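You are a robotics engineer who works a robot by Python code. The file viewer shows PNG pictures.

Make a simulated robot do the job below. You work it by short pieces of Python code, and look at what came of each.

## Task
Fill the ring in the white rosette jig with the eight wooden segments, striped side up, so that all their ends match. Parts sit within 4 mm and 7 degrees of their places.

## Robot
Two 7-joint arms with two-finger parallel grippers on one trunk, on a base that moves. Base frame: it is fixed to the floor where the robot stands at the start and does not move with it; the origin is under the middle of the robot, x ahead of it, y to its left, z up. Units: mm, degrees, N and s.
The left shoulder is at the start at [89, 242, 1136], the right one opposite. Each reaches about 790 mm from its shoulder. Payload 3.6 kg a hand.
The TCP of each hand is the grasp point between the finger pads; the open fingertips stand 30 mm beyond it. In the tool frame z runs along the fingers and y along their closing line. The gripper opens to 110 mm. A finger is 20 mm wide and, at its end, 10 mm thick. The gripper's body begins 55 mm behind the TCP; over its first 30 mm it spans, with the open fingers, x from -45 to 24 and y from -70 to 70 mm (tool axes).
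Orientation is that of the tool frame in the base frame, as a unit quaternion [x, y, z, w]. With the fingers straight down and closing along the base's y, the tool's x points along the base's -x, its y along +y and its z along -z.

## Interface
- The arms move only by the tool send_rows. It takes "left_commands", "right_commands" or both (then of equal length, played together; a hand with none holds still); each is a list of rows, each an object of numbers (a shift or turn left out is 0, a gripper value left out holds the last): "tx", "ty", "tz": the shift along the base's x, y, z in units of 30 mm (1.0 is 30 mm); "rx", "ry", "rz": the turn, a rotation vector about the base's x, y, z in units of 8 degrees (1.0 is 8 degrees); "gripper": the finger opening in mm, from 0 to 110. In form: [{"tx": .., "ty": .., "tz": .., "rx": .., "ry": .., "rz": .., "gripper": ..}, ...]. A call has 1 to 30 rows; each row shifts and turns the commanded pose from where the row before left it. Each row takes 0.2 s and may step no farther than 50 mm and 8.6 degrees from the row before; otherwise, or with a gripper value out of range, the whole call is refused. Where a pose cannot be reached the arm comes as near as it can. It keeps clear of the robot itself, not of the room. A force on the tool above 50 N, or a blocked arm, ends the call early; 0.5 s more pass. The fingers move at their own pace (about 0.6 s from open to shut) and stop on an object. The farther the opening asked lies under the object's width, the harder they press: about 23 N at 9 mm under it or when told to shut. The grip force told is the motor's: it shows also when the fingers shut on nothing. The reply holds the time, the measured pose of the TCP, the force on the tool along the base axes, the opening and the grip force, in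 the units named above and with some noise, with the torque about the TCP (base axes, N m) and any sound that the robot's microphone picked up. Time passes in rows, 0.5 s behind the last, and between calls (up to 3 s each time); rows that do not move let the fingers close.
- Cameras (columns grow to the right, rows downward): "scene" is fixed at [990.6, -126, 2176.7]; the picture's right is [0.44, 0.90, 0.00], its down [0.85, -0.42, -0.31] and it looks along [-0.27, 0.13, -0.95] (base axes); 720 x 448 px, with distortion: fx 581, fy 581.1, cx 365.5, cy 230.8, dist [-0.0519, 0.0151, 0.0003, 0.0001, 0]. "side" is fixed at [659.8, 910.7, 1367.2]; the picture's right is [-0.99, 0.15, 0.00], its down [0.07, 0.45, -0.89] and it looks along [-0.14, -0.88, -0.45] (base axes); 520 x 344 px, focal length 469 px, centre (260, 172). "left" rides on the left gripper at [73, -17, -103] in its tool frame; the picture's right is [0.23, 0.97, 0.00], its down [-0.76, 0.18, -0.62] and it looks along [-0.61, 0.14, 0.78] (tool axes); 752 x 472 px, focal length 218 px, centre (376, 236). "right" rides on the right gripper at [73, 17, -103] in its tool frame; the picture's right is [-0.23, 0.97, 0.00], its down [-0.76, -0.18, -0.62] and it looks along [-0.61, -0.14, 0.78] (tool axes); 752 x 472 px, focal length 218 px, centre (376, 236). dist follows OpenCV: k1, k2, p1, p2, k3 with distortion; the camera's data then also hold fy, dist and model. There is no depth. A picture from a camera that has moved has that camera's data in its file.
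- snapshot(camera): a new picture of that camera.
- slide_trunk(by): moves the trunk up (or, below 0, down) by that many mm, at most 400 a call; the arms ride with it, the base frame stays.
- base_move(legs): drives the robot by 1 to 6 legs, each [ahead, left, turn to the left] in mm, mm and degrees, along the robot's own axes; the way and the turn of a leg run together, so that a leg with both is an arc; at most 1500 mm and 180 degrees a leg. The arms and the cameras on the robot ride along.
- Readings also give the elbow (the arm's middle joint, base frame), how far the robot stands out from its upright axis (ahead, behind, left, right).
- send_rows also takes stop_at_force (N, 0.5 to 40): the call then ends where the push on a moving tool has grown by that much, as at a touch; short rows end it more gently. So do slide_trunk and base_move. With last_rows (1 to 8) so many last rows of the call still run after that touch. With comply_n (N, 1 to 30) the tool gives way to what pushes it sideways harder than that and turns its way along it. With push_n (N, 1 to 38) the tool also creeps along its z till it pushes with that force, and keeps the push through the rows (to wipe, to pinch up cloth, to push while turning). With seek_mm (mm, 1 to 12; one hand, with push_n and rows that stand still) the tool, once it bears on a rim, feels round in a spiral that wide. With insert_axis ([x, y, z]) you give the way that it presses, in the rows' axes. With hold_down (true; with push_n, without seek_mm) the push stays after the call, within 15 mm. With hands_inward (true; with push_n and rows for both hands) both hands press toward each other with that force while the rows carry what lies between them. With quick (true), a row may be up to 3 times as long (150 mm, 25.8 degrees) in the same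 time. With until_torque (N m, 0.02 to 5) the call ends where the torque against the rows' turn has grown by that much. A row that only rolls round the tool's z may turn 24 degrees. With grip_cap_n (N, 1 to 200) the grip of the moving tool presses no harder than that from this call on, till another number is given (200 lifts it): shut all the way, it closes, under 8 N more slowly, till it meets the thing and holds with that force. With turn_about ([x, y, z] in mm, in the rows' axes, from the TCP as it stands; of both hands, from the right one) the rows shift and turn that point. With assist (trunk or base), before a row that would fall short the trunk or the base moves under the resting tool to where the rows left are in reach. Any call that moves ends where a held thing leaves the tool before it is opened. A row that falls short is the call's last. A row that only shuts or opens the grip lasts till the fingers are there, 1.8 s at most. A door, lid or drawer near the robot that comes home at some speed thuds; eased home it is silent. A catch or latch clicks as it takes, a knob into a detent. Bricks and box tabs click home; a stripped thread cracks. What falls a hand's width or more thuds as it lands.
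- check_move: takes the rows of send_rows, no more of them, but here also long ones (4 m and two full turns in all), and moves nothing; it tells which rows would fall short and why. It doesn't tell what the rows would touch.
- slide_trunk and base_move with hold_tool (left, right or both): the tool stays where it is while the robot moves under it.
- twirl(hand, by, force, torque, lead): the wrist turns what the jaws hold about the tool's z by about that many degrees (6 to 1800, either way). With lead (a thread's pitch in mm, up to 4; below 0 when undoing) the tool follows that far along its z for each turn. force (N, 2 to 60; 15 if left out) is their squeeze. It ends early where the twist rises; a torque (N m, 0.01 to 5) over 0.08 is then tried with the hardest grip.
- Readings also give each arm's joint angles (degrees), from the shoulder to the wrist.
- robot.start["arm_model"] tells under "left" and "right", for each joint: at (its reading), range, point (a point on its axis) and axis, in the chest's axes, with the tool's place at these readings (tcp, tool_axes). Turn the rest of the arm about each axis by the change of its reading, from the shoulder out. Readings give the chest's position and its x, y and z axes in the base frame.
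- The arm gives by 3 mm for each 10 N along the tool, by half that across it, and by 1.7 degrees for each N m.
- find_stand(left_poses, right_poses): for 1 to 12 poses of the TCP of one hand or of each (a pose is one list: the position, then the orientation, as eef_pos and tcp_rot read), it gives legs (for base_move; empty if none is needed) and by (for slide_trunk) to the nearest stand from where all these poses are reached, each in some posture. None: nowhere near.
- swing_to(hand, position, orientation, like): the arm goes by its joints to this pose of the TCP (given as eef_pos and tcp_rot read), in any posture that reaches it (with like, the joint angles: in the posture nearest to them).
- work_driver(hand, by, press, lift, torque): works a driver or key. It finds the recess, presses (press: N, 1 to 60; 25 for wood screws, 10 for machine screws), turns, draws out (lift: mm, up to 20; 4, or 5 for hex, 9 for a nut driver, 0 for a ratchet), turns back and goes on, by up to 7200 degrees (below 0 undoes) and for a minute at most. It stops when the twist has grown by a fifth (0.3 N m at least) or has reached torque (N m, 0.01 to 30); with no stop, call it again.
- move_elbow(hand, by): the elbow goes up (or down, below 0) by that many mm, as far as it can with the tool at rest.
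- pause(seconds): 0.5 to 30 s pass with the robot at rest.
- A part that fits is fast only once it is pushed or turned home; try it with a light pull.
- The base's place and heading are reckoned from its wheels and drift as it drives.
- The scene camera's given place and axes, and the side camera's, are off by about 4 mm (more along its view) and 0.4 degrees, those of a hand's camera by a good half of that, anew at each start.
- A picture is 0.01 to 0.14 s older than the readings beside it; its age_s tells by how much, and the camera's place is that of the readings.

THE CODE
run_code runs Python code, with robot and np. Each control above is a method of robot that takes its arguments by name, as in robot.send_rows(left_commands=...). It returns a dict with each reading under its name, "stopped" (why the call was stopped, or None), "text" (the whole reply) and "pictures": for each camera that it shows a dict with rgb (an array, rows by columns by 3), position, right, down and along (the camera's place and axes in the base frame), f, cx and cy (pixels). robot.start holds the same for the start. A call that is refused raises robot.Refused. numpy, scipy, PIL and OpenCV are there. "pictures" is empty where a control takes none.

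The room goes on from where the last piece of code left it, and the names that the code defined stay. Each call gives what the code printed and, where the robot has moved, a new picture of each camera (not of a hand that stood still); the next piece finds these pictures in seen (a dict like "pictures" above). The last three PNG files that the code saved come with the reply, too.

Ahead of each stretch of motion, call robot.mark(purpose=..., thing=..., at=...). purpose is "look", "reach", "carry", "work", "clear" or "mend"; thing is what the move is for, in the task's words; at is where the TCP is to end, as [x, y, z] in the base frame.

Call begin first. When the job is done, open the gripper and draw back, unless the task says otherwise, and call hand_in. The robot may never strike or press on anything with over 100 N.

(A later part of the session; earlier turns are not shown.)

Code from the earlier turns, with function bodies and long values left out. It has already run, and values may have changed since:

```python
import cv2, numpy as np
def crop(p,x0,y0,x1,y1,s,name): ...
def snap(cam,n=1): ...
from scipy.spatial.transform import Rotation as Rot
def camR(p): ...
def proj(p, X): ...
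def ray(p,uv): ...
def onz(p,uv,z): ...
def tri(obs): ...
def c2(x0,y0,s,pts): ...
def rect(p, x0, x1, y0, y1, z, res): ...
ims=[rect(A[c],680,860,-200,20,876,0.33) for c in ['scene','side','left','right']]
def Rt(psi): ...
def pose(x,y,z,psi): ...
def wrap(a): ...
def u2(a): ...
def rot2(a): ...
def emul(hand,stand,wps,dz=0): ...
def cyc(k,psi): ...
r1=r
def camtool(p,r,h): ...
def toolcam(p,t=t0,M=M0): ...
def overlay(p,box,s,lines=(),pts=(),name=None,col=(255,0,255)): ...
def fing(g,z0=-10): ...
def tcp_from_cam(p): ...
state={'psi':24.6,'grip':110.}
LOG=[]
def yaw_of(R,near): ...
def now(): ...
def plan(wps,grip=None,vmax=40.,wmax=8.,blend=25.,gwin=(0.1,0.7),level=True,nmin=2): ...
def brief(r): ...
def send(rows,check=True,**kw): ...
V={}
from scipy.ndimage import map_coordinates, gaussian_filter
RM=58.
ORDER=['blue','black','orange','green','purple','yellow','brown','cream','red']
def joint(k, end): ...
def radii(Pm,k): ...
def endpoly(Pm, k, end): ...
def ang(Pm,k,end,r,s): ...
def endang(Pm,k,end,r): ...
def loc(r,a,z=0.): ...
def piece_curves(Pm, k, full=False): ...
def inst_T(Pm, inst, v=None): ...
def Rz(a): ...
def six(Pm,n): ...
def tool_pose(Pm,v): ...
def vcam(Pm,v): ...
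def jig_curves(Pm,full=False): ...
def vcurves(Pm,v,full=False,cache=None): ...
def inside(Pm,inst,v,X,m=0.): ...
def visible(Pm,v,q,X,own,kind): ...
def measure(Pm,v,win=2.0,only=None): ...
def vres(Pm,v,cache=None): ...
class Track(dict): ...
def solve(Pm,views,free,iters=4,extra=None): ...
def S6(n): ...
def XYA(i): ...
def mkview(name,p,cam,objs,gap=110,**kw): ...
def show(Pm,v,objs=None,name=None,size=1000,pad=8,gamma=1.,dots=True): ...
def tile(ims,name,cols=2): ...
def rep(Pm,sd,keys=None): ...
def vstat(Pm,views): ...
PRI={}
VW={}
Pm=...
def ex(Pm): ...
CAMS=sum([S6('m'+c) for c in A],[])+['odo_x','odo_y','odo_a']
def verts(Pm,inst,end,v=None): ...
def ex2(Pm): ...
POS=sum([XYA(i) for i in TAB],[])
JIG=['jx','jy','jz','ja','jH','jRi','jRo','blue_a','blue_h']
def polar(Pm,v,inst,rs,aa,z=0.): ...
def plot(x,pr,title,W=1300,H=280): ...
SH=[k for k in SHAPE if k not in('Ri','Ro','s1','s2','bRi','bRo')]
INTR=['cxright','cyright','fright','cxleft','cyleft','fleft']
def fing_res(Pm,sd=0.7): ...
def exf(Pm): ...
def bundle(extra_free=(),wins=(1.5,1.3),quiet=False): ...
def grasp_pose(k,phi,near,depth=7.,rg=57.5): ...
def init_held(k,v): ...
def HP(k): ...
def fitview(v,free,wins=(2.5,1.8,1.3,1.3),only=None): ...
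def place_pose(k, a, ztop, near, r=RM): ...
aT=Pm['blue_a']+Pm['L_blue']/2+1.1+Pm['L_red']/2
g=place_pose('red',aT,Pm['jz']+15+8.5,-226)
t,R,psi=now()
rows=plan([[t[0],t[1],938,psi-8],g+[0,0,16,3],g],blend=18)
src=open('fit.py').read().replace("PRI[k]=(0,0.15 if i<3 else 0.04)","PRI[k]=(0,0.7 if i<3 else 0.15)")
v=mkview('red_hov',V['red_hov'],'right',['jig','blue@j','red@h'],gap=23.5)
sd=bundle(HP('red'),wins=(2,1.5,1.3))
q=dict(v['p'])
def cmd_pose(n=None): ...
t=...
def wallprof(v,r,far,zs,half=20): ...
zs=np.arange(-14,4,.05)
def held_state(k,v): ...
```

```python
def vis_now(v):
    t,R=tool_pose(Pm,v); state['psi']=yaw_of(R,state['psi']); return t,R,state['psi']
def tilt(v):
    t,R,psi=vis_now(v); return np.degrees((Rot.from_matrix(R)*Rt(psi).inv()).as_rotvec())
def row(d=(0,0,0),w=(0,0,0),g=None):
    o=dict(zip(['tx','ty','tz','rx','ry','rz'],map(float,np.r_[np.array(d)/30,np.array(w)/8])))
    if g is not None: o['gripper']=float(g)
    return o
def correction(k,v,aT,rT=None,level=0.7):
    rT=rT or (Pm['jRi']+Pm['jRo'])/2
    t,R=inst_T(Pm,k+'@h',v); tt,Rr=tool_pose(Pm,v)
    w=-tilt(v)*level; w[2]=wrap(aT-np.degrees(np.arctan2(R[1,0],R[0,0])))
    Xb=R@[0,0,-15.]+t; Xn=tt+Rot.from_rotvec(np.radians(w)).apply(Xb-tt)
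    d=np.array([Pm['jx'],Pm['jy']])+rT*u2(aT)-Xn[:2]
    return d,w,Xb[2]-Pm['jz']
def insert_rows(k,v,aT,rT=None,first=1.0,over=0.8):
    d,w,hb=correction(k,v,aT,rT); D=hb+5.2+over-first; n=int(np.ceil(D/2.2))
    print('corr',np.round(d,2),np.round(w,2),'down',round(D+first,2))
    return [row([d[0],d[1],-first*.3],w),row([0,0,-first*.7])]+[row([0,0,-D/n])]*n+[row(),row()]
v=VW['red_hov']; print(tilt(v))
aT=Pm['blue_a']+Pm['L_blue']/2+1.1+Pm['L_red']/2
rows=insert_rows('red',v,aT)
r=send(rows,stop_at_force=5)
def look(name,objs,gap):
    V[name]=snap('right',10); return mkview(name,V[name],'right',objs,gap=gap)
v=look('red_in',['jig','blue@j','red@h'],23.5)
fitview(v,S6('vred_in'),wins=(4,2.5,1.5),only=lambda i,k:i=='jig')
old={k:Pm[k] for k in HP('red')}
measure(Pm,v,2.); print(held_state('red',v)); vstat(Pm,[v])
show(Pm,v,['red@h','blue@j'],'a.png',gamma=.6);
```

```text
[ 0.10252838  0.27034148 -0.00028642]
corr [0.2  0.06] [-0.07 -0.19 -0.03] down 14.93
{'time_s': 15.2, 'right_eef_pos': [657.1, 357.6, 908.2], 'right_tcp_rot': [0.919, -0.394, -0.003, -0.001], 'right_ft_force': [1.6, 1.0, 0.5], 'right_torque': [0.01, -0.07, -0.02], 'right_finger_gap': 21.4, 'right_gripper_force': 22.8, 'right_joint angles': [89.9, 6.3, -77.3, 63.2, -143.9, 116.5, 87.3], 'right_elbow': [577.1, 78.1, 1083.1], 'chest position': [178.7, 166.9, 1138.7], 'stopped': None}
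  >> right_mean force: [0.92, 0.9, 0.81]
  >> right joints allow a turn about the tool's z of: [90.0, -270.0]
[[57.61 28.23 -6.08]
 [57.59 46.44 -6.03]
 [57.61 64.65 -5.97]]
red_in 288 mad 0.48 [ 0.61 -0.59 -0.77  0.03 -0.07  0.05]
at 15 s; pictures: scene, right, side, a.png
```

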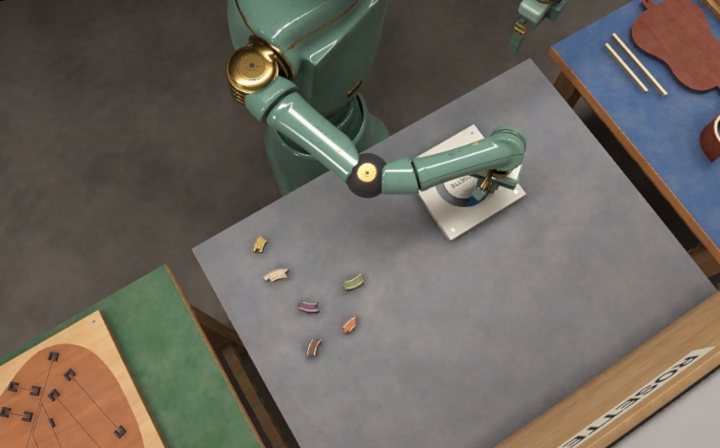

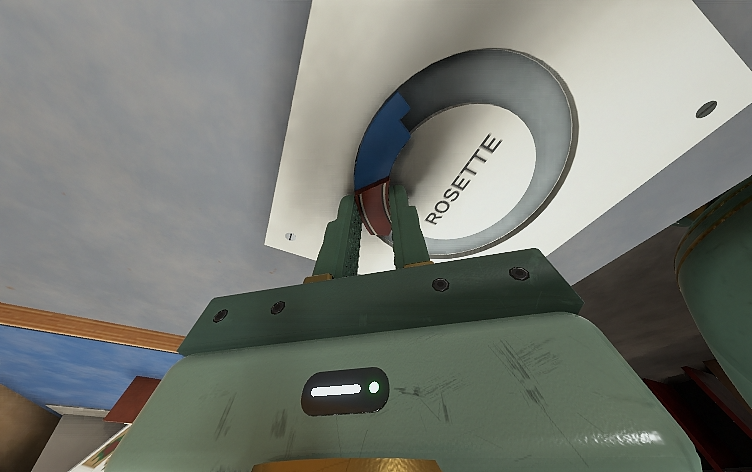

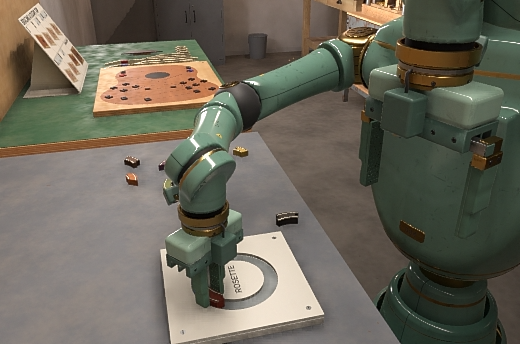

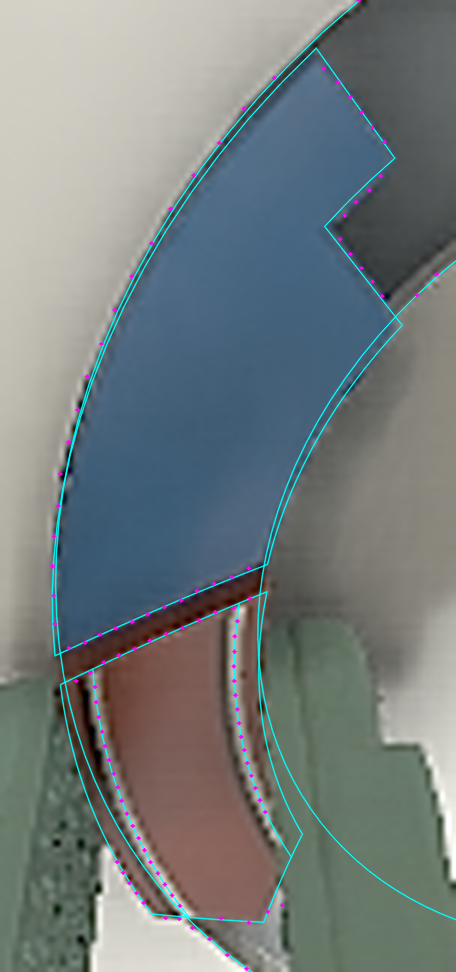

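```python
PLACED=[]
def to_jig(k,v):
    t,R=inst_T(Pm,k+'@h',v); i=k+'@j'
    Pm.update({i+'x':t[0]-Pm['jx'],i+'y':t[1]-Pm['jy'],i+'a':float(np.degrees(np.arctan2(R[1,0],R[0,0]))%360)})
    if i not in PLACED: PLACED.append(i)
def jstate(k):
    t,R=inst_T(Pm,k+'@j'); c=np.array([Pm['jx'],Pm['jy']]); L=Pm['L_'+k]/2; out=[]
    for ph in(-L,0,L):
        X=R@loc(RM,ph)+t; d=X[:2]-c; out.append((np.hypot(*d),np.degrees(np.arctan2(d[1],d[0]))%360,X[2]-Pm['jz']))
    return np.round(out,2)
ANCH={}
def anchor(v):
    t,R=tool_pose(Pm,v); tc,Rc=cmd_pose(); ANCH['t']=t-tc; ANCH['R']=Rc.inv()*Rot.from_matrix(R)
def now():
    tc,Rc=cmd_pose(); t=tc+ANCH['t']; R=(Rc*ANCH['R']).as_matrix()
    t2,R2=tcp_from_cam(robot.snapshot(camera='right')['pictures']['right'])
    if np.linalg.norm(t-t2)>3.5: print('pose differs',t,t2); t,R=t2,R2
    state['psi']=yaw_of(R,24.6+8*sum(w.get('rz',0) for rows,_ in LOG for w in rows)); return t,R,state['psi']
def jigfit(v): return fitview(v,S6('v'+v['name']),wins=(4,2.5,1.5),only=lambda i,k:i=='jig')
def release(k,v):
    anchor(v); to_jig(k,v); t,R,psi=now()
    robot.mark(purpose='clear',thing=k+' wooden segment',at=[float(t[0]),float(t[1]),float(t[2]+22)])
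    r=send([row(g=40),row([0,0,7]),row([0,0,15],g=46)])
    v=look(k+'_rel',['jig','blue@j']+PLACED,r['right_finger_gap']); jigfit(v)
    sd=fitview(v,XYA(k+'@j')+S6('v'+v['name'])); print(jstate(k)); anchor(v); return v
PHI={'cream':0,'brown':-1,'yellow':1,'purple':2,'green':1,'orange':0,'black':0}
def reach(k,near,others=()):
    t,R,psi=now(); g=grasp_pose(k,PHI[k],near); d=(g[:2]-t[:2]); d/=np.linalg.norm(d); D=np.linalg.norm(g[:2]-t[:2]); dp=g[3]-psi
    rows=plan([[*(t[:2]+d*35),950,psi+dp*35/D],[*(g[:2]-d*40),945,g[3]-dp*40/D],[g[0],g[1],924,g[3]]],blend=25)
    robot.mark(purpose='reach',thing=k+' wooden segment',at=[float(x) for x in g[:3]])
    r=send(rows)
    v=look(k+'_pre',[k+'@t']+[o+'@t' for o in others],r['right_finger_gap'])
    sd=fitview(v,S6('v'+v['name']),wins=(3,2,1.5)); rep(Pm,sd); return v
Pm['seat']=9.0
v=release('red',VW['red_in'])
show(Pm,v,['red@j','blue@j'],'a.png',gamma=.6,size=800)
v=reach('cream',-95,['yellow','purple','green','orange','brown'])
show(Pm,v,['cream@t'],'b.png',size=800);
```

```text
{'time_s': 16.9, 'right_eef_pos': [659.6, 357.8, 931.2], 'right_tcp_rot': [0.919, -0.395, -0.003, 0.004], 'right_ft_force': [0.4, -0.5, 0.0], 'right_torque': [-0.02, 0.01, 0.06], 'right_finger_gap': 45.6, 'right_gripper_force': 0.1, 'right_joint angles': [92.7, 6.0, -77.7, 62.8, -142.7, 119.0, 86.1], 'right_elbow': [581.7, 81.3, 1095.3], 'chest position': [178.5, 166.8, 1138.7], 'stopped': None}
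  >> right joints allow a turn about the tool's z of: [90.0, -270.0]
[[57.69 27.95  9.  ]
 [57.53 46.15  9.  ]
 [57.43 64.4   9.  ]]
{'time_s': 21.1, 'right_eef_pos': [629.2, -178.8, 925.4], 'right_tcp_rot': [0.752, 0.659, 0.0, -0.005], 'right_ft_force': [-0.7, 0.5, -0.1], 'right_torque': [-0.01, -0.01, 0.0], 'right_finger_gap': 45.6, 'right_gripper_force': 0.1, 'right_joint angles': [98.9, 102.2, -91.9, 117.9, -123.7, 104.2, -74.7], 'right_elbow': [392.2, -344.0, 1135.8], 'chest position': [178.6, 166.5, 1138.6], 'stopped': None}
  >> right joints allow a turn about the tool's z of: [250.0, -100.0]
vcream_pre_0 1.13(0.05), vcream_pre_1 1.41(0.12), vcream_pre_2 -0.30(0.06), vcream_pre_3 -0.23(0.09), vcream_pre_4 0.02(0.03), vcream_pre_5 0.17(0.02)
at 21 s; pictures: scene, right, side, a.png, b.png
```

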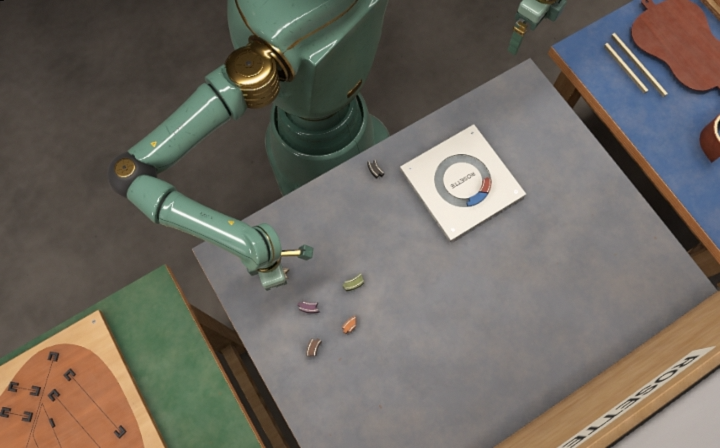

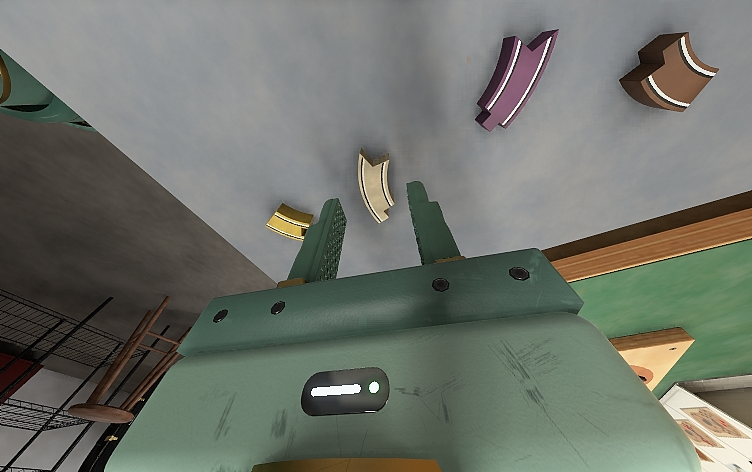

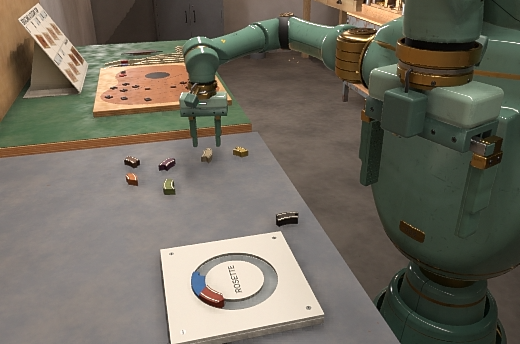

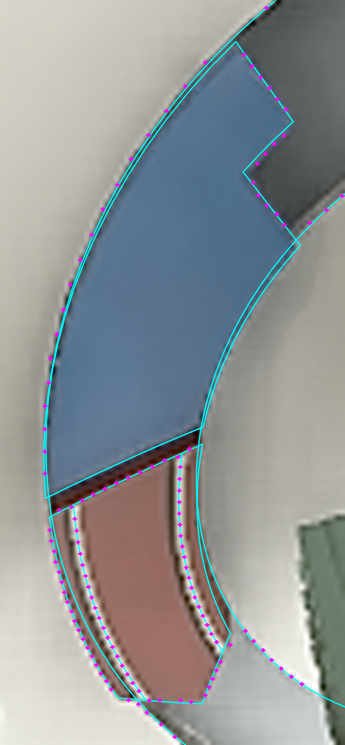

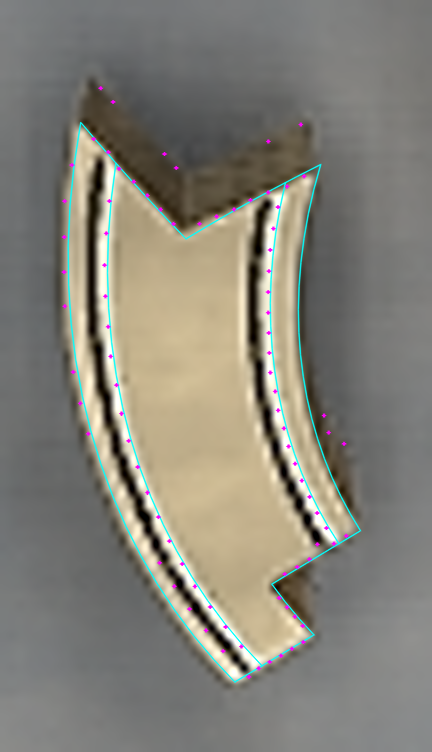

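```python
EXTRA=HP('red')+XYA('red@j')+['seat']
sd=bundle(EXTRA+['s2'],wins=(2.5,1.5,1.3))
v=VW['cream_pre']
tile([show(Pm,v,[i+'@t'],size=600,gamma=.8) for i in ['cream','purple','brown','yellow']],'a.png')
print(jstate('red')); print(now()[0],tool_pose(Pm,v)[0],tilt(v), grasp_pose('cream',0,-95))
```

```text
mright_0 1.39(0.27), mright_1 1.42(0.25), mright_2 0.96(0.39), mright_3 0.16(0.06), mright_4 -0.17(0.08), mright_5 0.12(0.08), odo_x 2.75(0.47), odo_y 3.28(0.57), odo_a -0.26(0.05), cxright 0.06(0.14), cyright 0.43(0.24), fright -0.14(0.23), cxleft -0.07(0.35), cyleft 0.36(0.35), fleft -0.16(0.27), jx 617.03(0.31), jy 318.82(0.28), jz 875.47(0.46), ja 5.09(0.08), jH 109.44(0.08), jRi 46.62(0.04), jRo 68.89(0.05), blue_a 5.13(0.10), blue_h 4.52(0.18), zt 872.69(0.46), h 14.60(0.07), d_step 3.89(0.03), d_tongue 3.54(0.05), d_slant 5.36(0.07), d_vee 3.81(0.08), c_step 0.21(0.05), w_tongue 4.21(0.10), w_notch 7.29(0.09), e 0.85(0.08), L_blue 43.89(0.13), L_black 39.64(0.12), L_orange 30.94(0.55), L_green 45.14(0.51), L_purple 40.16(0.11), L_yellow 30.28(0.19), L_brown 37.07(0.15), L_cream 45.69(0.16), L_red 36.11(0.12), red@hx -3.27(0.27), red@hy -0.72(0.16), red@hz 22.76(0.45), red@ha -87.07(0.17), red@hrx -0.08(0.24), red@hry 0.01(0.29), red@jx 39.99(0.17), red@jy 41.16(0.27), red@ja 46.47(0.25), seat 9.50(0.56), s2 64.90(0.02)
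Ascene 958 mad 0.25 [0. 0. 0. 0. 0. 0.]
Aside 963 mad 0.19 [0. 0. 0. 0. 0. 0.]
Aleft 827 mad 0.25 [0. 0. 0. 0. 0. 0.]
Aright 635 mad 0.29 [ 0.06  1.44 -0.69  0.02  0.13 -0.04]
Bleft 441 mad 0.19 [0. 0. 0. 0. 0. 0.]
Bright 1038 mad 0.23 [-0.28 -0.4  -0.38  0.04 -0.04  0.04]
red_pre 213 mad 0.28 [ 0.62  0.19  0.77  0.05 -0.01  0.  ]
red_grip 131 mad 0.36 [-0.63  0.54  0.3   0.03  0.07 -0.07]
red_hov 315 mad 0.48 [ 0.02 -1.16  0.44  0.09  0.1   0.03]
red_in 274 mad 0.49 [ 0.21 -0.57 -0.55  0.   -0.06  0.02]
red_rel 324 mad 0.40 [ 0.06 -1.05  0.18  0.   -0.    0.01]
cream_pre 386 mad 0.29 [ 0.4   1.53  0.04 -0.01  0.02  0.07]
sumL 348.9203503794905 [ 0.3 -0.1  0.5  0.2 -0.7  1.2 -0.7  0.1]
[[57.62 27.61  9.5 ]
 [57.39 45.82  9.5 ]
 [57.21 64.1   9.5 ]]
[ 629.11364854 -177.87412845  924.        ] [ 629.33200353 -175.29582009  924.68402219] [ 0.39510297  0.53466388 -0.00162895] [ 628.25334237 -177.17029172  895.69180478  -97.42830831]
at 21 s; pictures: a.png
```

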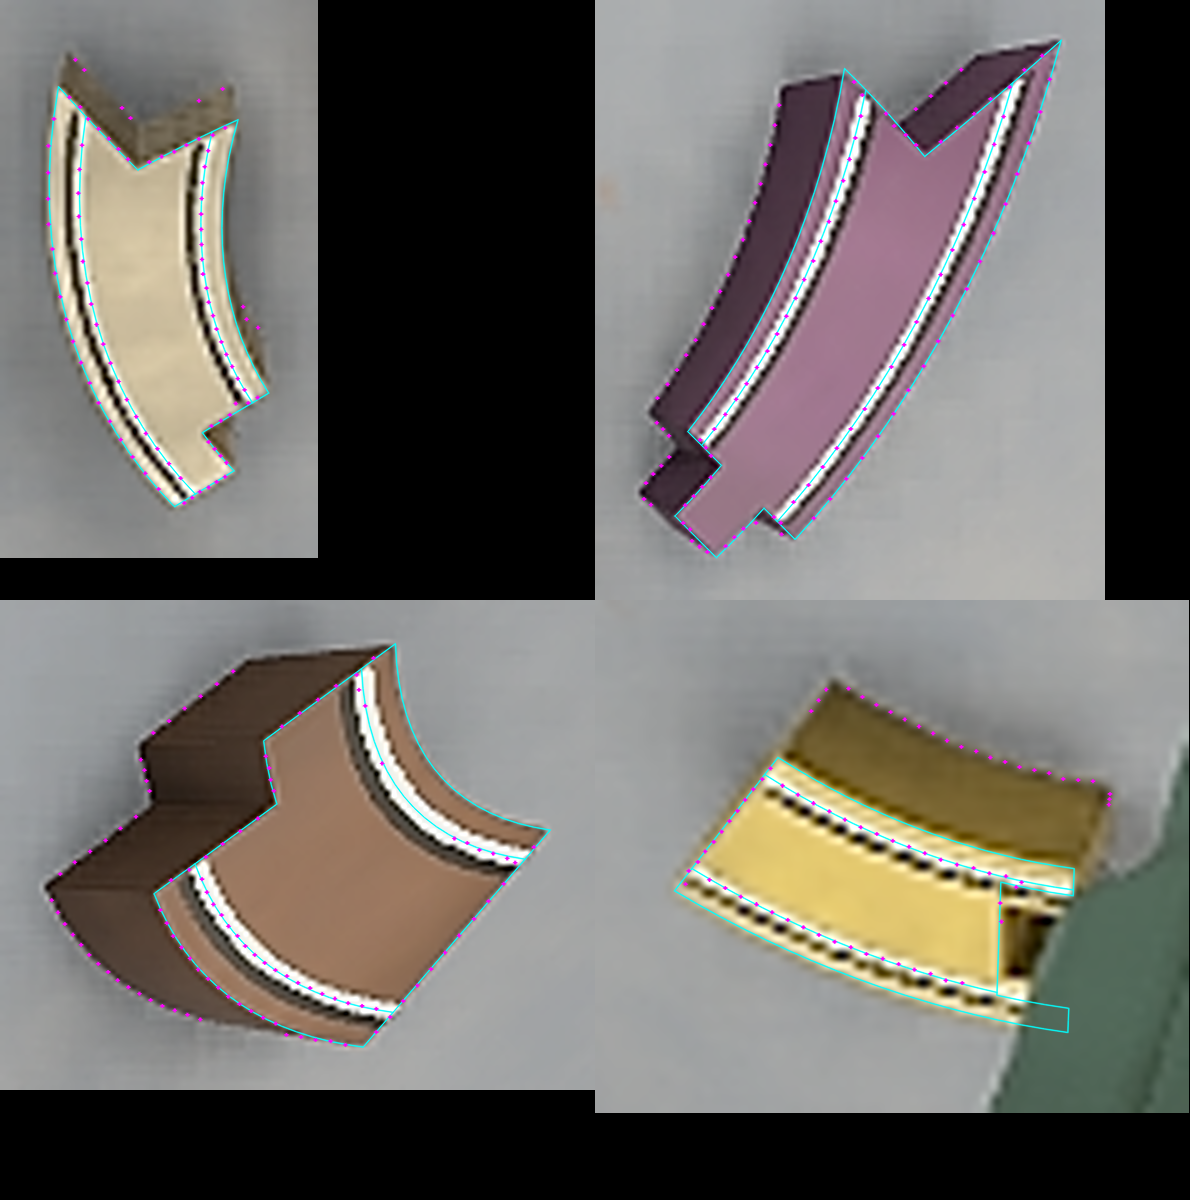

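```python
src=open('fit.py').read()
src=src.replace("out.append(('end',loc(q[:,0]","out.append(('arci' if (joint(k,end)[0]=='tongue' and joint(k,end)[1]*end<0 and j in(1,3)) else 'end',loc(q[:,0]")
src=src.replace("M=v['M']; pos=p['position']+M.T@m[:3]; M=dR.T@M","M=v['M']; d=six(Pm,'v'+v['name']); pos=p['position']+M.T@m[:3]+d[:3]; M=dR.T@M@Rot.from_rotvec(np.radians(d[3:])).as_matrix().T")
open('fit.py','w').write(src); exec(src)
Pm['w_notch']=5.2; SH.remove('w_notch'); Pm['s2']=64.93
def fixed_views(tag,cams=('left','side')):
    out=[]
    for c in cams:
        p=snap(c,10); n=tag+c; v=mkview(n,p,c,['jig','blue@j']+PLACED,w=1.5,own=True)
        for i,k in enumerate(S6('v'+n)): PRI[k]=(0,0.7 if i<3 else 0.15)
        jigfit(v); out.append(v)
    return out
def exf(Pm):
    out=list(fing_res(Pm,.5))
    for n,v in VW.items():
        k=n.split('_')[0]
        if n.endswith('_grip'): out.append((inst_T(Pm,k+'@h',v)[0][2]-Pm['zt'])/.2)
        if n.endswith('_in'): out.append((inst_T(Pm,k+'@h',v)[0][2]-Pm['jz']-Pm['seat'])/.3)
    return np.array(out)
def bundle(extra_free=(),wins=(1.5,1.3),quiet=False):
    for win in wins:
        views=list(VW.values())
        for v in views: measure(Pm,v,win)
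        VP=sum([S6('v'+v['name']) for v in views if v['cam']=='right' or v.get('own')],[])
        sd=solve(Pm,views,CAMS+INTR+JIG+['zt','h']+POS+VP+SH+list(extra_free),iters=2,extra=exf)
    if not quiet:
        rep(Pm,sd,CAMS[18:24]+INTR[:3]+JIG+['zt','h','seat']+SH); vstat(Pm,views[-5:]); print('sumL',sum(Pm['L_'+k] for k in ORDER))
    return sd
fixed_views('F1')
def grasp(k,near,others=()):
    v=VW[k+'_pre']; anchor(v); g=grasp_pose(k,PHI[k],near); t,R,psi=now(); print('to grasp',np.round(g-np.r_[t,psi],2))
    rows=plan([g+[0,0,12,0],g],vmax=16,blend=5)+[row(g=12),row(g=12)]
    r=send(rows)
    v=look(k+'_grip',[k+'@h']+[o+'@t' for o in others],r['right_finger_gap']+2)
    t,R,psi=now(); d=np.r_[t-v['tool'][0],np.degrees(Rot.from_matrix(R@v['tool'][1].T).as_rotvec())]
    for kk,x in zip(S6('v'+v['name']),d): Pm[kk]=float(x)
    if others: fitview(v,S6('v'+v['name']),only=lambda i,kd:i[-1]=='t')
    init_held(k,dict(tool=tool_pose(Pm,v))); sd=fitview(v,HP(k)); rep(Pm,sd); PRI[k+'@hz']=(PRI[k+'@hz'][0],.6)
    EXTRA.extend(HP(k)); anchor(v)
    return r,v
def ring_r(): return (Pm['jRi']+Pm['jRo'])/2
def slot(k,gap=1.0):
    prev=ORDER[ORDER.index(k)+1]; return jstate(prev)[2,1]+gap+Pm['L_'+k]/2*RM/ring_r()
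def carry(k,near,aT=None):
    aT=aT or slot(k); g=place_pose(k,aT,Pm['jz']+15+12.5,near,ring_r()); t,R,psi=now()
    d=(g[:2]-t[:2]); D=np.linalg.norm(d); d/=D; dp=g[3]-psi
    rows=plan([[t[0],t[1],940,psi+dp*.03],[*(g[:2]-d*25),944,g[3]-dp*25/D],g],blend=20)
    robot.mark(purpose='carry',thing=k+' wooden segment',at=[float(g[0]),float(g[1]),float(g[2]-18)])
    r=send(rows); v=look(k+'_hov',['jig','blue@j']+PLACED+[k+'@h'],r['right_finger_gap']+2); jigfit(v); return r,v
r,v=grasp('cream',-95,['purple','brown'])
ims=[show(Pm,v,['cream@h'],size=700,gamma=.8)]
if 19<r['right_finger_gap']<24:
    r,v=carry('cream',-182)
    sd=bundle(EXTRA,wins=(2,1.3)); rep(Pm,sd,HP('cream'))
    ims.append(show(Pm,v,['cream@h','red@j'],size=700,gamma=.7)); print(jstate('red'),held_state('cream',v),ring_r(),tilt(v))
tile(ims,'a.png')
```

```text
to grasp [ -1.08  -1.87 -28.99   0.22]
{'time_s': 22.8, 'right_eef_pos': [627.4, -178.9, 896.0], 'right_tcp_rot': [0.749, 0.662, 0.0, 0.001], 'right_ft_force': [0.5, -0.4, -0.1], 'right_torque': [0.0, -0.05, -0.01], 'right_finger_gap': 21.8, 'right_gripper_force': 22.9, 'right_joint angles': [96.7, 102.0, -96.0, 118.1, -123.6, 96.4, -71.0], 'right_elbow': [393.9, -341.8, 1137.9], 'chest position': [178.5, 166.5, 1138.6], 'stopped': None}
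  >> right_mean force: [0.18, -0.37, -0.56]
  >> right joints allow a turn about the tool's z of: [250.0, -100.0]
Traceback (most recent call last):
  File "code25", line 51, in <module>
    r,v=grasp('cream',-95,['purple','brown'])
        ~~~~~^^^^^^^^^^^^^^^^^^^^^^^^^^^^^^^^
  File "code25", line 38, in grasp
    if others: fitview(v,S6('v'+v['name']),only=lambda i,kd:i[-1]=='t')
               ~~~~~~~^^^^^^^^^^^^^^^^^^^^^^^^^^^^^^^^^^^^^^^^^^^^^^^^^
  File "code19", line 9, in fitview
    measure(Pm,v,w,only); sd=solve(Pm,[v],free,iters=3)
    ~~~~~~~^^^^^^^^^^^^^
KeyError: 'cream@hx'
at 23 s; pictures: scene, right, side
```

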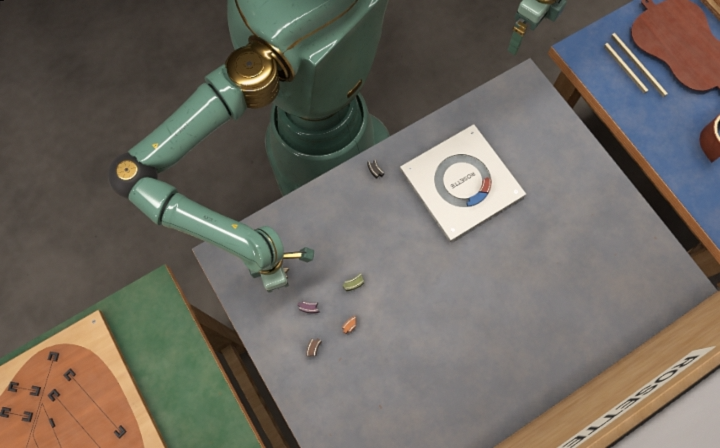

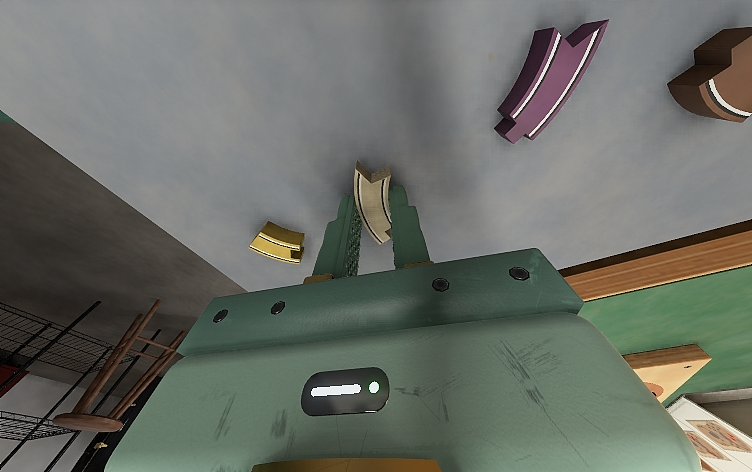

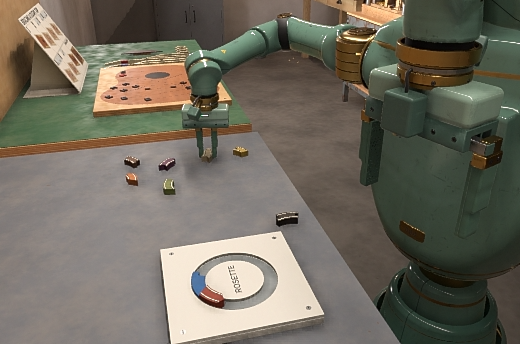

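```python
def after_grip(k,r,others=()):
    v=look(k+'_grip',[k+'@h']+[o+'@t' for o in others],r['right_finger_gap']+2)
    t,R,psi=now(); d=np.r_[t-v['tool'][0],np.degrees(Rot.from_matrix(R@v['tool'][1].T).as_rotvec())]
    for kk,x in zip(S6('v'+v['name']),d): Pm[kk]=float(x)
    init_held(k,dict(tool=tool_pose(Pm,v)))
    if others: fitview(v,S6('v'+v['name']),wins=(4,2.5,1.5,1.3),only=lambda i,kd:i[-1]=='t')
    init_held(k,dict(tool=tool_pose(Pm,v))); sd=fitview(v,HP(k)); rep(Pm,sd); PRI[k+'@hz']=(PRI[k+'@hz'][0],.6)
    EXTRA.extend(HP(k)); anchor(v); vstat(Pm,[v]); return v
def grasp(k,near,others=()):
    v=VW[k+'_pre']; anchor(v); g=grasp_pose(k,PHI[k],near); t,R,psi=now(); print('to grasp',np.round(g-np.r_[t,psi],2))
    rows=plan([g+[0,0,12,0],g],vmax=16,blend=5)+[row(g=12),row(g=12)]
    r=send(rows); return r,after_grip(k,r,others)
v=after_grip('cream',LOG[-1][1],['purple','brown','yellow'])
ims=[show(Pm,v,['cream@h'],size=700,gamma=.8)]
r,v=carry('cream',-182)
sd=bundle(EXTRA,wins=(2,1.3)); rep(Pm,sd,HP('cream'))
ims.append(show(Pm,v,['cream@h','red@j'],size=900,gamma=.7)); print(jstate('red'),held_state('cream',v),ring_r(),tilt(v))
tile(ims,'a.png')
```

```text
cream@hx -1.16(0.16), cream@hy -0.80(0.05), cream@hz 22.28(0.25), cream@ha -89.10(0.14), cream@hrx -0.39(0.26), cream@hry 0.04(0.28)
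cream_grip 353 mad 0.38 [-1.44  2.27  0.61 -0.05  0.05  0.11]
{'time_s': 26.8, 'right_eef_pos': [620.1, 372.0, 926.2], 'right_tcp_rot': [1.0, -0.026, 0.001, 0.002], 'right_ft_force': [-0.3, 0.0, 0.0], 'right_torque': [-0.01, -0.01, 0.01], 'right_finger_gap': 21.8, 'right_gripper_force': 23.7, 'right_joint angles': [96.1, 5.4, -84.9, 69.4, -133.9, 113.4, 54.0], 'right_elbow': [580.5, 87.7, 1108.7], 'chest position': [180.1, 167.9, 1136.9], 'stopped': None}
  >> right joints allow a turn about the tool's z of: [130.0, -230.0]
mright_0 1.71(0.25), mright_1 1.36(0.22), mright_2 0.82(0.34), mright_3 0.17(0.05), mright_4 -0.23(0.07), mright_5 0.06(0.07), cxright 0.00(0.13), cyright 0.46(0.22), fright -0.07(0.22), jx 616.88(0.28), jy 318.67(0.25), jz 875.48(0.39), ja 5.15(0.07), jH 109.42(0.06), jRi 46.64(0.03), jRo 68.90(0.04), blue_a 5.25(0.09), blue_h 4.22(0.14), zt 872.59(0.39), h 14.63(0.05), seat 9.26(0.12), d_step 3.95(0.03), d_tongue 3.52(0.04), d_slant 5.36(0.07), d_vee 3.70(0.06), c_step 0.22(0.04), w_tongue 4.12(0.07), e 0.84(0.06), L_blue 43.94(0.13), L_black 39.61(0.12), L_orange 30.95(0.55), L_green 45.12(0.51), L_purple 40.13(0.08), L_yellow 30.66(0.12), L_brown 37.12(0.13), L_cream 45.70(0.12), L_red 36.18(0.09)
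cream_pre 378 mad 0.29 [ 0.81  1.17 -0.11 -0.02  0.01  0.06]
F1left 375 mad 0.29 [ 0.36 -0.77 -0.02 -0.05  0.05  0.  ]
F1side 389 mad 0.30 [0.15 0.05 0.08 0.01 0.02 0.01]
cream_grip 355 mad 0.34 [-1.01  1.86  0.42 -0.05  0.04  0.11]
cream_hov 342 mad 0.42 [ 0.93 -0.72  0.26 -0.06 -0.06 -0.07]
sumL 349.4134894099964
cream@hx -0.95(0.21), cream@hy -0.78(0.15), cream@hz 22.09(0.33), cream@ha -89.03(0.13), cream@hrx -0.57(0.24), cream@hry 0.22(0.26)
[[57.49 27.75  9.26]
 [57.35 46.02  9.26]
 [57.27 64.33  9.26]] [[ 54.32  62.56  12.64]
 [ 53.68  87.12  12.32]
 [ 53.77 111.81  12.06]] 57.77220109059098 [-0.19365228 -0.15801647  0.00027142]
at 27 s; pictures: scene, right, side, a.png
```

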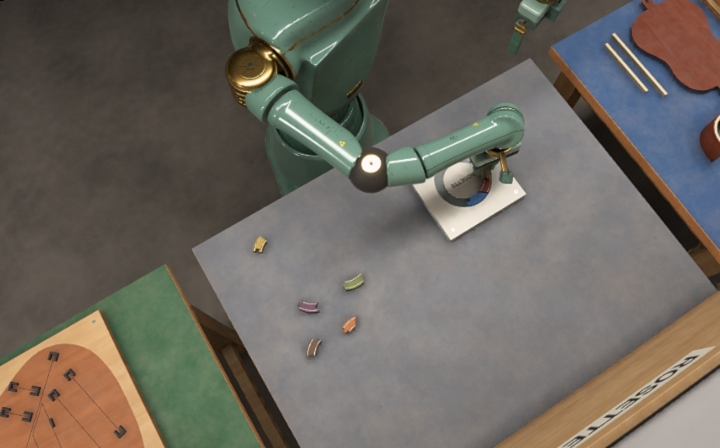

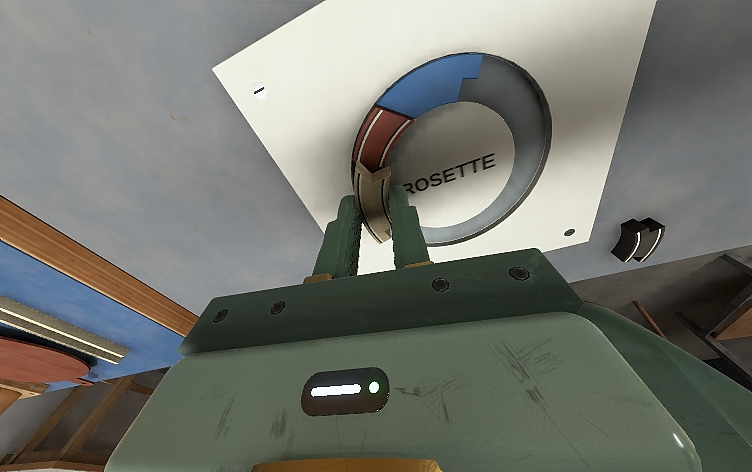

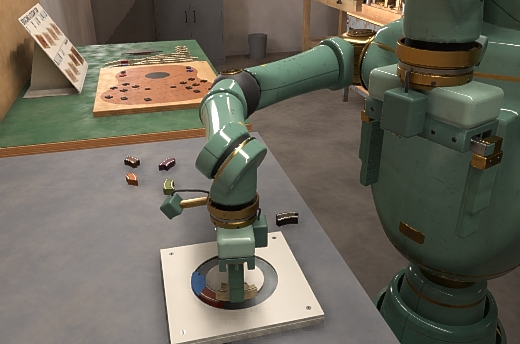

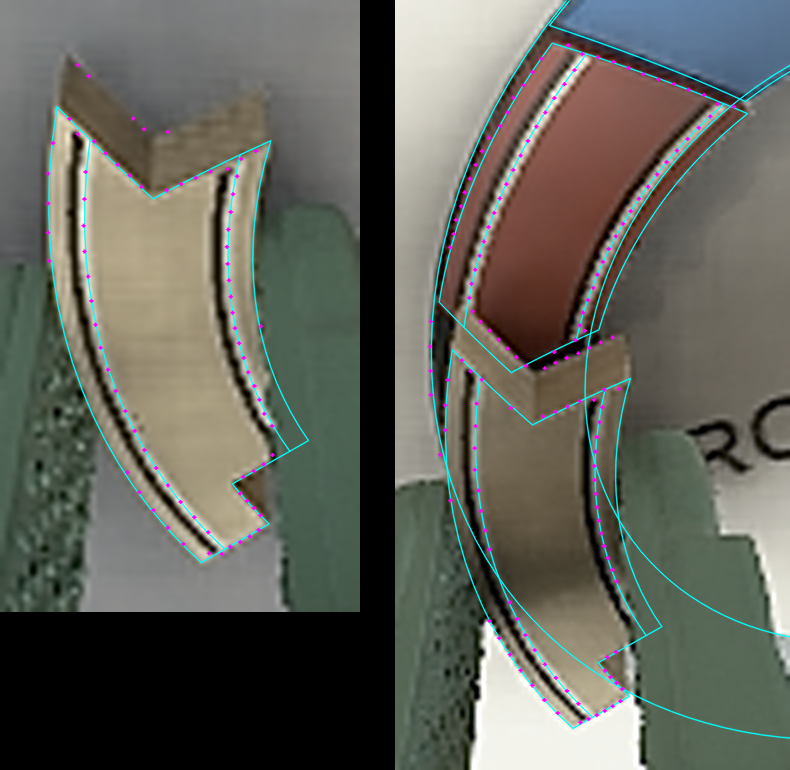

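```python
SH+=['Ri','Ro','s1','s2']
exf0=exf
def exf(Pm): return np.r_[exf0(Pm),(Pm['Ri']+Pm['Ro']-116)/.02]
VW['cream_hov']['objs'].append('black@t')
sd=bundle(EXTRA,wins=(1.5,1.3,1.3)); rep(Pm,sd,HP('cream')); v=VW['cream_hov']
print(jstate('red'),held_state('cream',v),ring_r(),tilt(v))
NL={'Bright':0,'red_pre':1,'red_grip':2,'red_hov':3,'red_in':4,'red_rel':5,'cream_pre':6,'cream_grip':7,'cream_hov':8}
def track():
    for name,n in NL.items():
        t,R=cmd_pose(n); tv,Rv=tool_pose(Pm,VW[name]); rr=LOG[n-1][1] if n else r1
        f=lambda M:np.round(np.degrees((Rot.from_matrix(M)*(R*Rt(24.6)).inv()).as_rotvec()),2)
        print(name,'vis',np.round(tv-t,2),f(Rv),'read',np.round(np.array(rr['right_eef_pos'])-t,2))
track()
def look(name,objs,gap):
    V[name]=snap('right',10); NL[name]=len(LOG); return mkview(name,V[name],'right',objs,gap=gap)
```

```text
mright_0 1.64(0.25), mright_1 1.34(0.22), mright_2 0.82(0.34), mright_3 0.17(0.05), mright_4 -0.20(0.07), mright_5 0.05(0.07), cxright -0.00(0.13), cyright 0.43(0.22), fright -0.11(0.22), jx 616.89(0.28), jy 318.69(0.25), jz 875.47(0.39), ja 5.16(0.06), jH 109.43(0.06), jRi 46.64(0.03), jRo 68.90(0.04), blue_a 5.25(0.09), blue_h 4.24(0.14), zt 872.58(0.39), h 14.55(0.06), seat 9.27(0.12), d_step 3.95(0.03), d_tongue 3.50(0.03), d_slant 5.38(0.07), d_vee 3.68(0.06), c_step 0.18(0.04), w_tongue 4.11(0.06), e 0.88(0.06), L_blue 43.95(0.13), L_black 39.62(0.12), L_orange 30.86(0.55), L_green 45.24(0.50), L_purple 40.13(0.08), L_yellow 30.66(0.12), L_brown 37.10(0.14), L_cream 45.67(0.12), L_red 36.20(0.10), Ri 47.30(0.03), Ro 68.69(0.03), s1 50.07(0.03), s2 64.99(0.03)
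cream_pre 379 mad 0.27 [ 0.8   1.11 -0.07  0.02  0.01  0.05]
F1left 377 mad 0.28 [ 0.37 -0.78 -0.04 -0.05  0.06  0.01]
F1side 389 mad 0.30 [0.13 0.01 0.08 0.01 0.02 0.01]
cream_grip 353 mad 0.33 [-1.02  1.83  0.44 -0.02  0.03  0.1 ]
cream_hov 387 mad 0.42 [ 0.94 -0.71  0.26 -0.06 -0.05 -0.05]
sumL 349.41804803974344
cream@hx -0.95(0.21), cream@hy -0.73(0.15), cream@hz 22.12(0.33), cream@ha -89.05(0.13), cream@hrx -0.54(0.24), cream@hry 0.20(0.26)
[[57.43 27.73  9.27]
 [57.28 46.03  9.27]
 [57.21 64.37  9.27]] [[ 54.26  62.58  12.6 ]
 [ 53.63  87.15  12.3 ]
 [ 53.73 111.84  12.06]] 57.77381384554003 [-0.19018752 -0.14825828  0.00025135]
Bright vis [ 575.23  131.88 1147.46] [-0.07  0.11  0.06] read [ 574.9  131.6 1149.6]
red_pre vis [ 575.05  131.9  1149.26] [-0.02  0.24 -0.01] read [ 575.4   130.91 1150.6 ]
red_grip vis [ 574.49  131.34 1149.24] [ 0.09  0.44 -0.28] read [ 576.61  131.13 1150.65]
red_hov vis [ 574.19  130.6  1149.76] [ 0.18 -0.09  0.06] read [ 574.39  131.27 1150.46]
red_in vis [ 573.87  130.47 1149.78] [ 0.31 -0.07  0.24] read [ 572.69  130.71 1150.59]
red_rel vis [ 574.01  130.48 1149.61] [-0.14  0.25  0.23] read [ 575.19  130.91 1151.59]
cream_pre vis [ 575.33  132.66 1150.13] [ 0.32  0.27 -0.23] read [ 574.79  129.57 1150.95]
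cream_grip vis [ 574.86  133.94 1149.27] [0.13 0.1  0.06] read [ 574.07  131.35 1150.55]
cream_hov vis [ 574.54  130.35 1149.08] [-0.06 -0.24 -0.19] read [ 574.41  130.71 1150.39]
at 27 s; pictures: none, as the robot has not moved
```

```python
def cost():
    c1=sum((2.25*np.log1p((vres(Pm,v)/1.5)**2)).sum() for v in VW.values()); c2=(exf(Pm)**2).sum()
    c3=sum(((Pm[k]-m)/s)**2 for k,(m,s) in PRI.items() if k in Pm); return round(c1,1),round(c2,1),round(c3,1)
print(cost()); Pm_a=dict(Pm)
PRI['jH']=(110,.01)
sd=bundle(EXTRA,wins=(1.3,1.3,1.3)); rep(Pm,sd,HP('cream')); v=VW['cream_hov']; print(cost())
print(jstate('red'),held_state('cream',v),ring_r(),tilt(v)); track()
```

```text
(np.float64(1074.4), np.float64(16.6), np.float64(60.3))
mright_0 1.43(0.25), mright_1 1.17(0.22), mright_2 0.90(0.34), mright_3 0.14(0.05), mright_4 -0.15(0.07), mright_5 0.04(0.07), cxright -0.02(0.13), cyright 0.29(0.22), fright -0.34(0.22), jx 616.66(0.28), jy 319.36(0.24), jz 874.69(0.38), ja 5.18(0.06), jH 109.99(0.01), jRi 46.88(0.02), jRo 69.25(0.02), blue_a 5.18(0.09), blue_h 4.41(0.14), zt 871.77(0.38), h 14.61(0.06), seat 9.36(0.12), d_step 3.96(0.03), d_tongue 3.52(0.04), d_slant 5.40(0.06), d_vee 3.68(0.06), c_step 0.21(0.04), w_tongue 4.13(0.06), e 0.88(0.06), L_blue 43.74(0.13), L_black 39.75(0.12), L_orange 30.98(0.55), L_green 45.49(0.51), L_purple 40.30(0.08), L_yellow 30.81(0.12), L_brown 37.27(0.14), L_cream 45.86(0.12), L_red 36.39(0.09), Ri 47.26(0.03), Ro 68.73(0.03), s1 50.03(0.03), s2 65.02(0.03)
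cream_pre 377 mad 0.25 [ 0.92  0.08 -0.23 -0.02  0.03  0.04]
F1left 374 mad 0.27 [ 0.26 -0.62  0.08 -0.06  0.05  0.  ]
F1side 389 mad 0.27 [0.07 0.12 0.07 0.   0.02 0.01]
cream_grip 353 mad 0.31 [-0.93  0.78  0.17 -0.03  0.05  0.1 ]
cream_hov 379 mad 0.46 [ 1.1   0.05  0.19 -0.06 -0.08 -0.08]
sumL 350.5815352549786
cream@hx -1.37(0.21), cream@hy -0.91(0.15), cream@hz 22.59(0.33), cream@ha -89.02(0.12), cream@hrx -0.56(0.24), cream@hry 0.20(0.26)
(np.float64(1080.6), np.float64(14.0), np.float64(45.9))
[[57.69 27.75  9.36]
 [57.56 46.07  9.36]
 [57.49 64.41  9.36]] [[ 54.52  62.61  12.86]
 [ 53.91  87.15  12.53]
 [ 53.99 111.83  12.26]] 58.06249158093622 [-0.18849291 -0.18548797  0.00030381]
Bright vis [ 574.68  131.64 1148.07] [-0.07  0.12  0.07] read [ 574.9  131.6 1149.6]
red_pre vis [ 575.15  132.   1149.22] [-0.01  0.22 -0.02] read [ 575.4   130.91 1150.6 ]
red_grip vis [ 574.6   131.51 1149.01] [ 0.1   0.44 -0.29] read [ 576.61  131.13 1150.65]
red_hov vis [ 574.36  131.04 1149.68] [ 0.19 -0.1   0.07] read [ 574.39  131.27 1150.46]
red_in vis [ 574.05  130.89 1149.63] [ 0.31 -0.07  0.25] read [ 572.69  130.71 1150.59]
red_rel vis [ 574.15  130.92 1149.57] [-0.12  0.24  0.24] read [ 575.19  130.91 1151.59]
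cream_pre vis [ 575.44  131.63 1149.97] [ 0.28  0.29 -0.24] read [ 574.79  129.57 1150.95]
cream_grip vis [ 574.94  132.9  1148.99] [0.12 0.12 0.06] read [ 574.07  131.35 1150.55]
cream_hov vis [ 574.7   131.11 1149.01] [-0.06 -0.27 -0.22] read [ 574.41  130.71 1150.39]
at 27 s; pictures: none, as the robot has not moved
```

```python
def settle(k,v,aT,dz=-1.2,tag='_hov2',rT=None):
    d,w,hb=correction(k,v,aT,rT); print('corr',np.round(d,2),np.round(w,2))
    r=send([row([d[0]*.6,d[1]*.6,dz*.4],w*.6),row([d[0]*.4,d[1]*.4,dz*.6],w*.4)])
    v2=look(k+tag,v['objs'],v['gap']); jigfit(v2); fitview(v2,S6('v'+v2['name']),wins=(1.3,)); print(held_state(k,v2),tilt(v2)); return v2
def insert(k,v,aT,rT=None):
    r=send(insert_rows(k,v,aT,rT,first=0.6,over=0.9),stop_at_force=5)
    v2=look(k+'_in',v['objs'],v['gap']); jigfit(v2); measure(Pm,v2,2.); print(held_state(k,v2)); vstat(Pm,[v2]); return r,v2
aT=slot('cream',1.2); print(aT)
v=settle('cream',VW['cream_hov'],aT)
d,w,hb=correction('cream',v,aT); print(d,w)
if np.linalg.norm(d)<0.7 and abs(w[2])<0.6:
    r,v=insert('cream',v,aT)
show(Pm,v,['cream@h','red@j'],'a.png',gamma=.7,size=900);
```

```text
88.51762079258873
corr [-1.08  4.13] [0.13 0.13 0.69]
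{'time_s': 27.4, 'right_eef_pos': [619.7, 376.6, 924.8], 'right_tcp_rot': [1.0, -0.02, -0.003, 0.001], 'right_ft_force': [0.5, -0.8, 0.7], 'right_torque': [0.0, -0.02, -0.02], 'right_finger_gap': 21.8, 'right_gripper_force': 23.5, 'right_joint angles': [95.9, 4.5, -84.7, 67.8, -133.5, 113.0, 52.9], 'right_elbow': [580.1, 91.2, 1107.1], 'chest position': [180.1, 168.1, 1136.9], 'stopped': None}
  >> right joints allow a turn about the tool's z of: [130.0, -230.0]
[[ 58.76  64.84  11.4 ]
 [ 58.43  87.54  11.28]
 [ 58.04 110.37  11.2 ]] [-1.05523384e-02  2.97237485e-01 -6.14609851e-05]
[-1.14618204 -0.34006695] [ 0.00738664 -0.20806624  0.08267208]
at 27 s; pictures: scene, right, side, a.png
```

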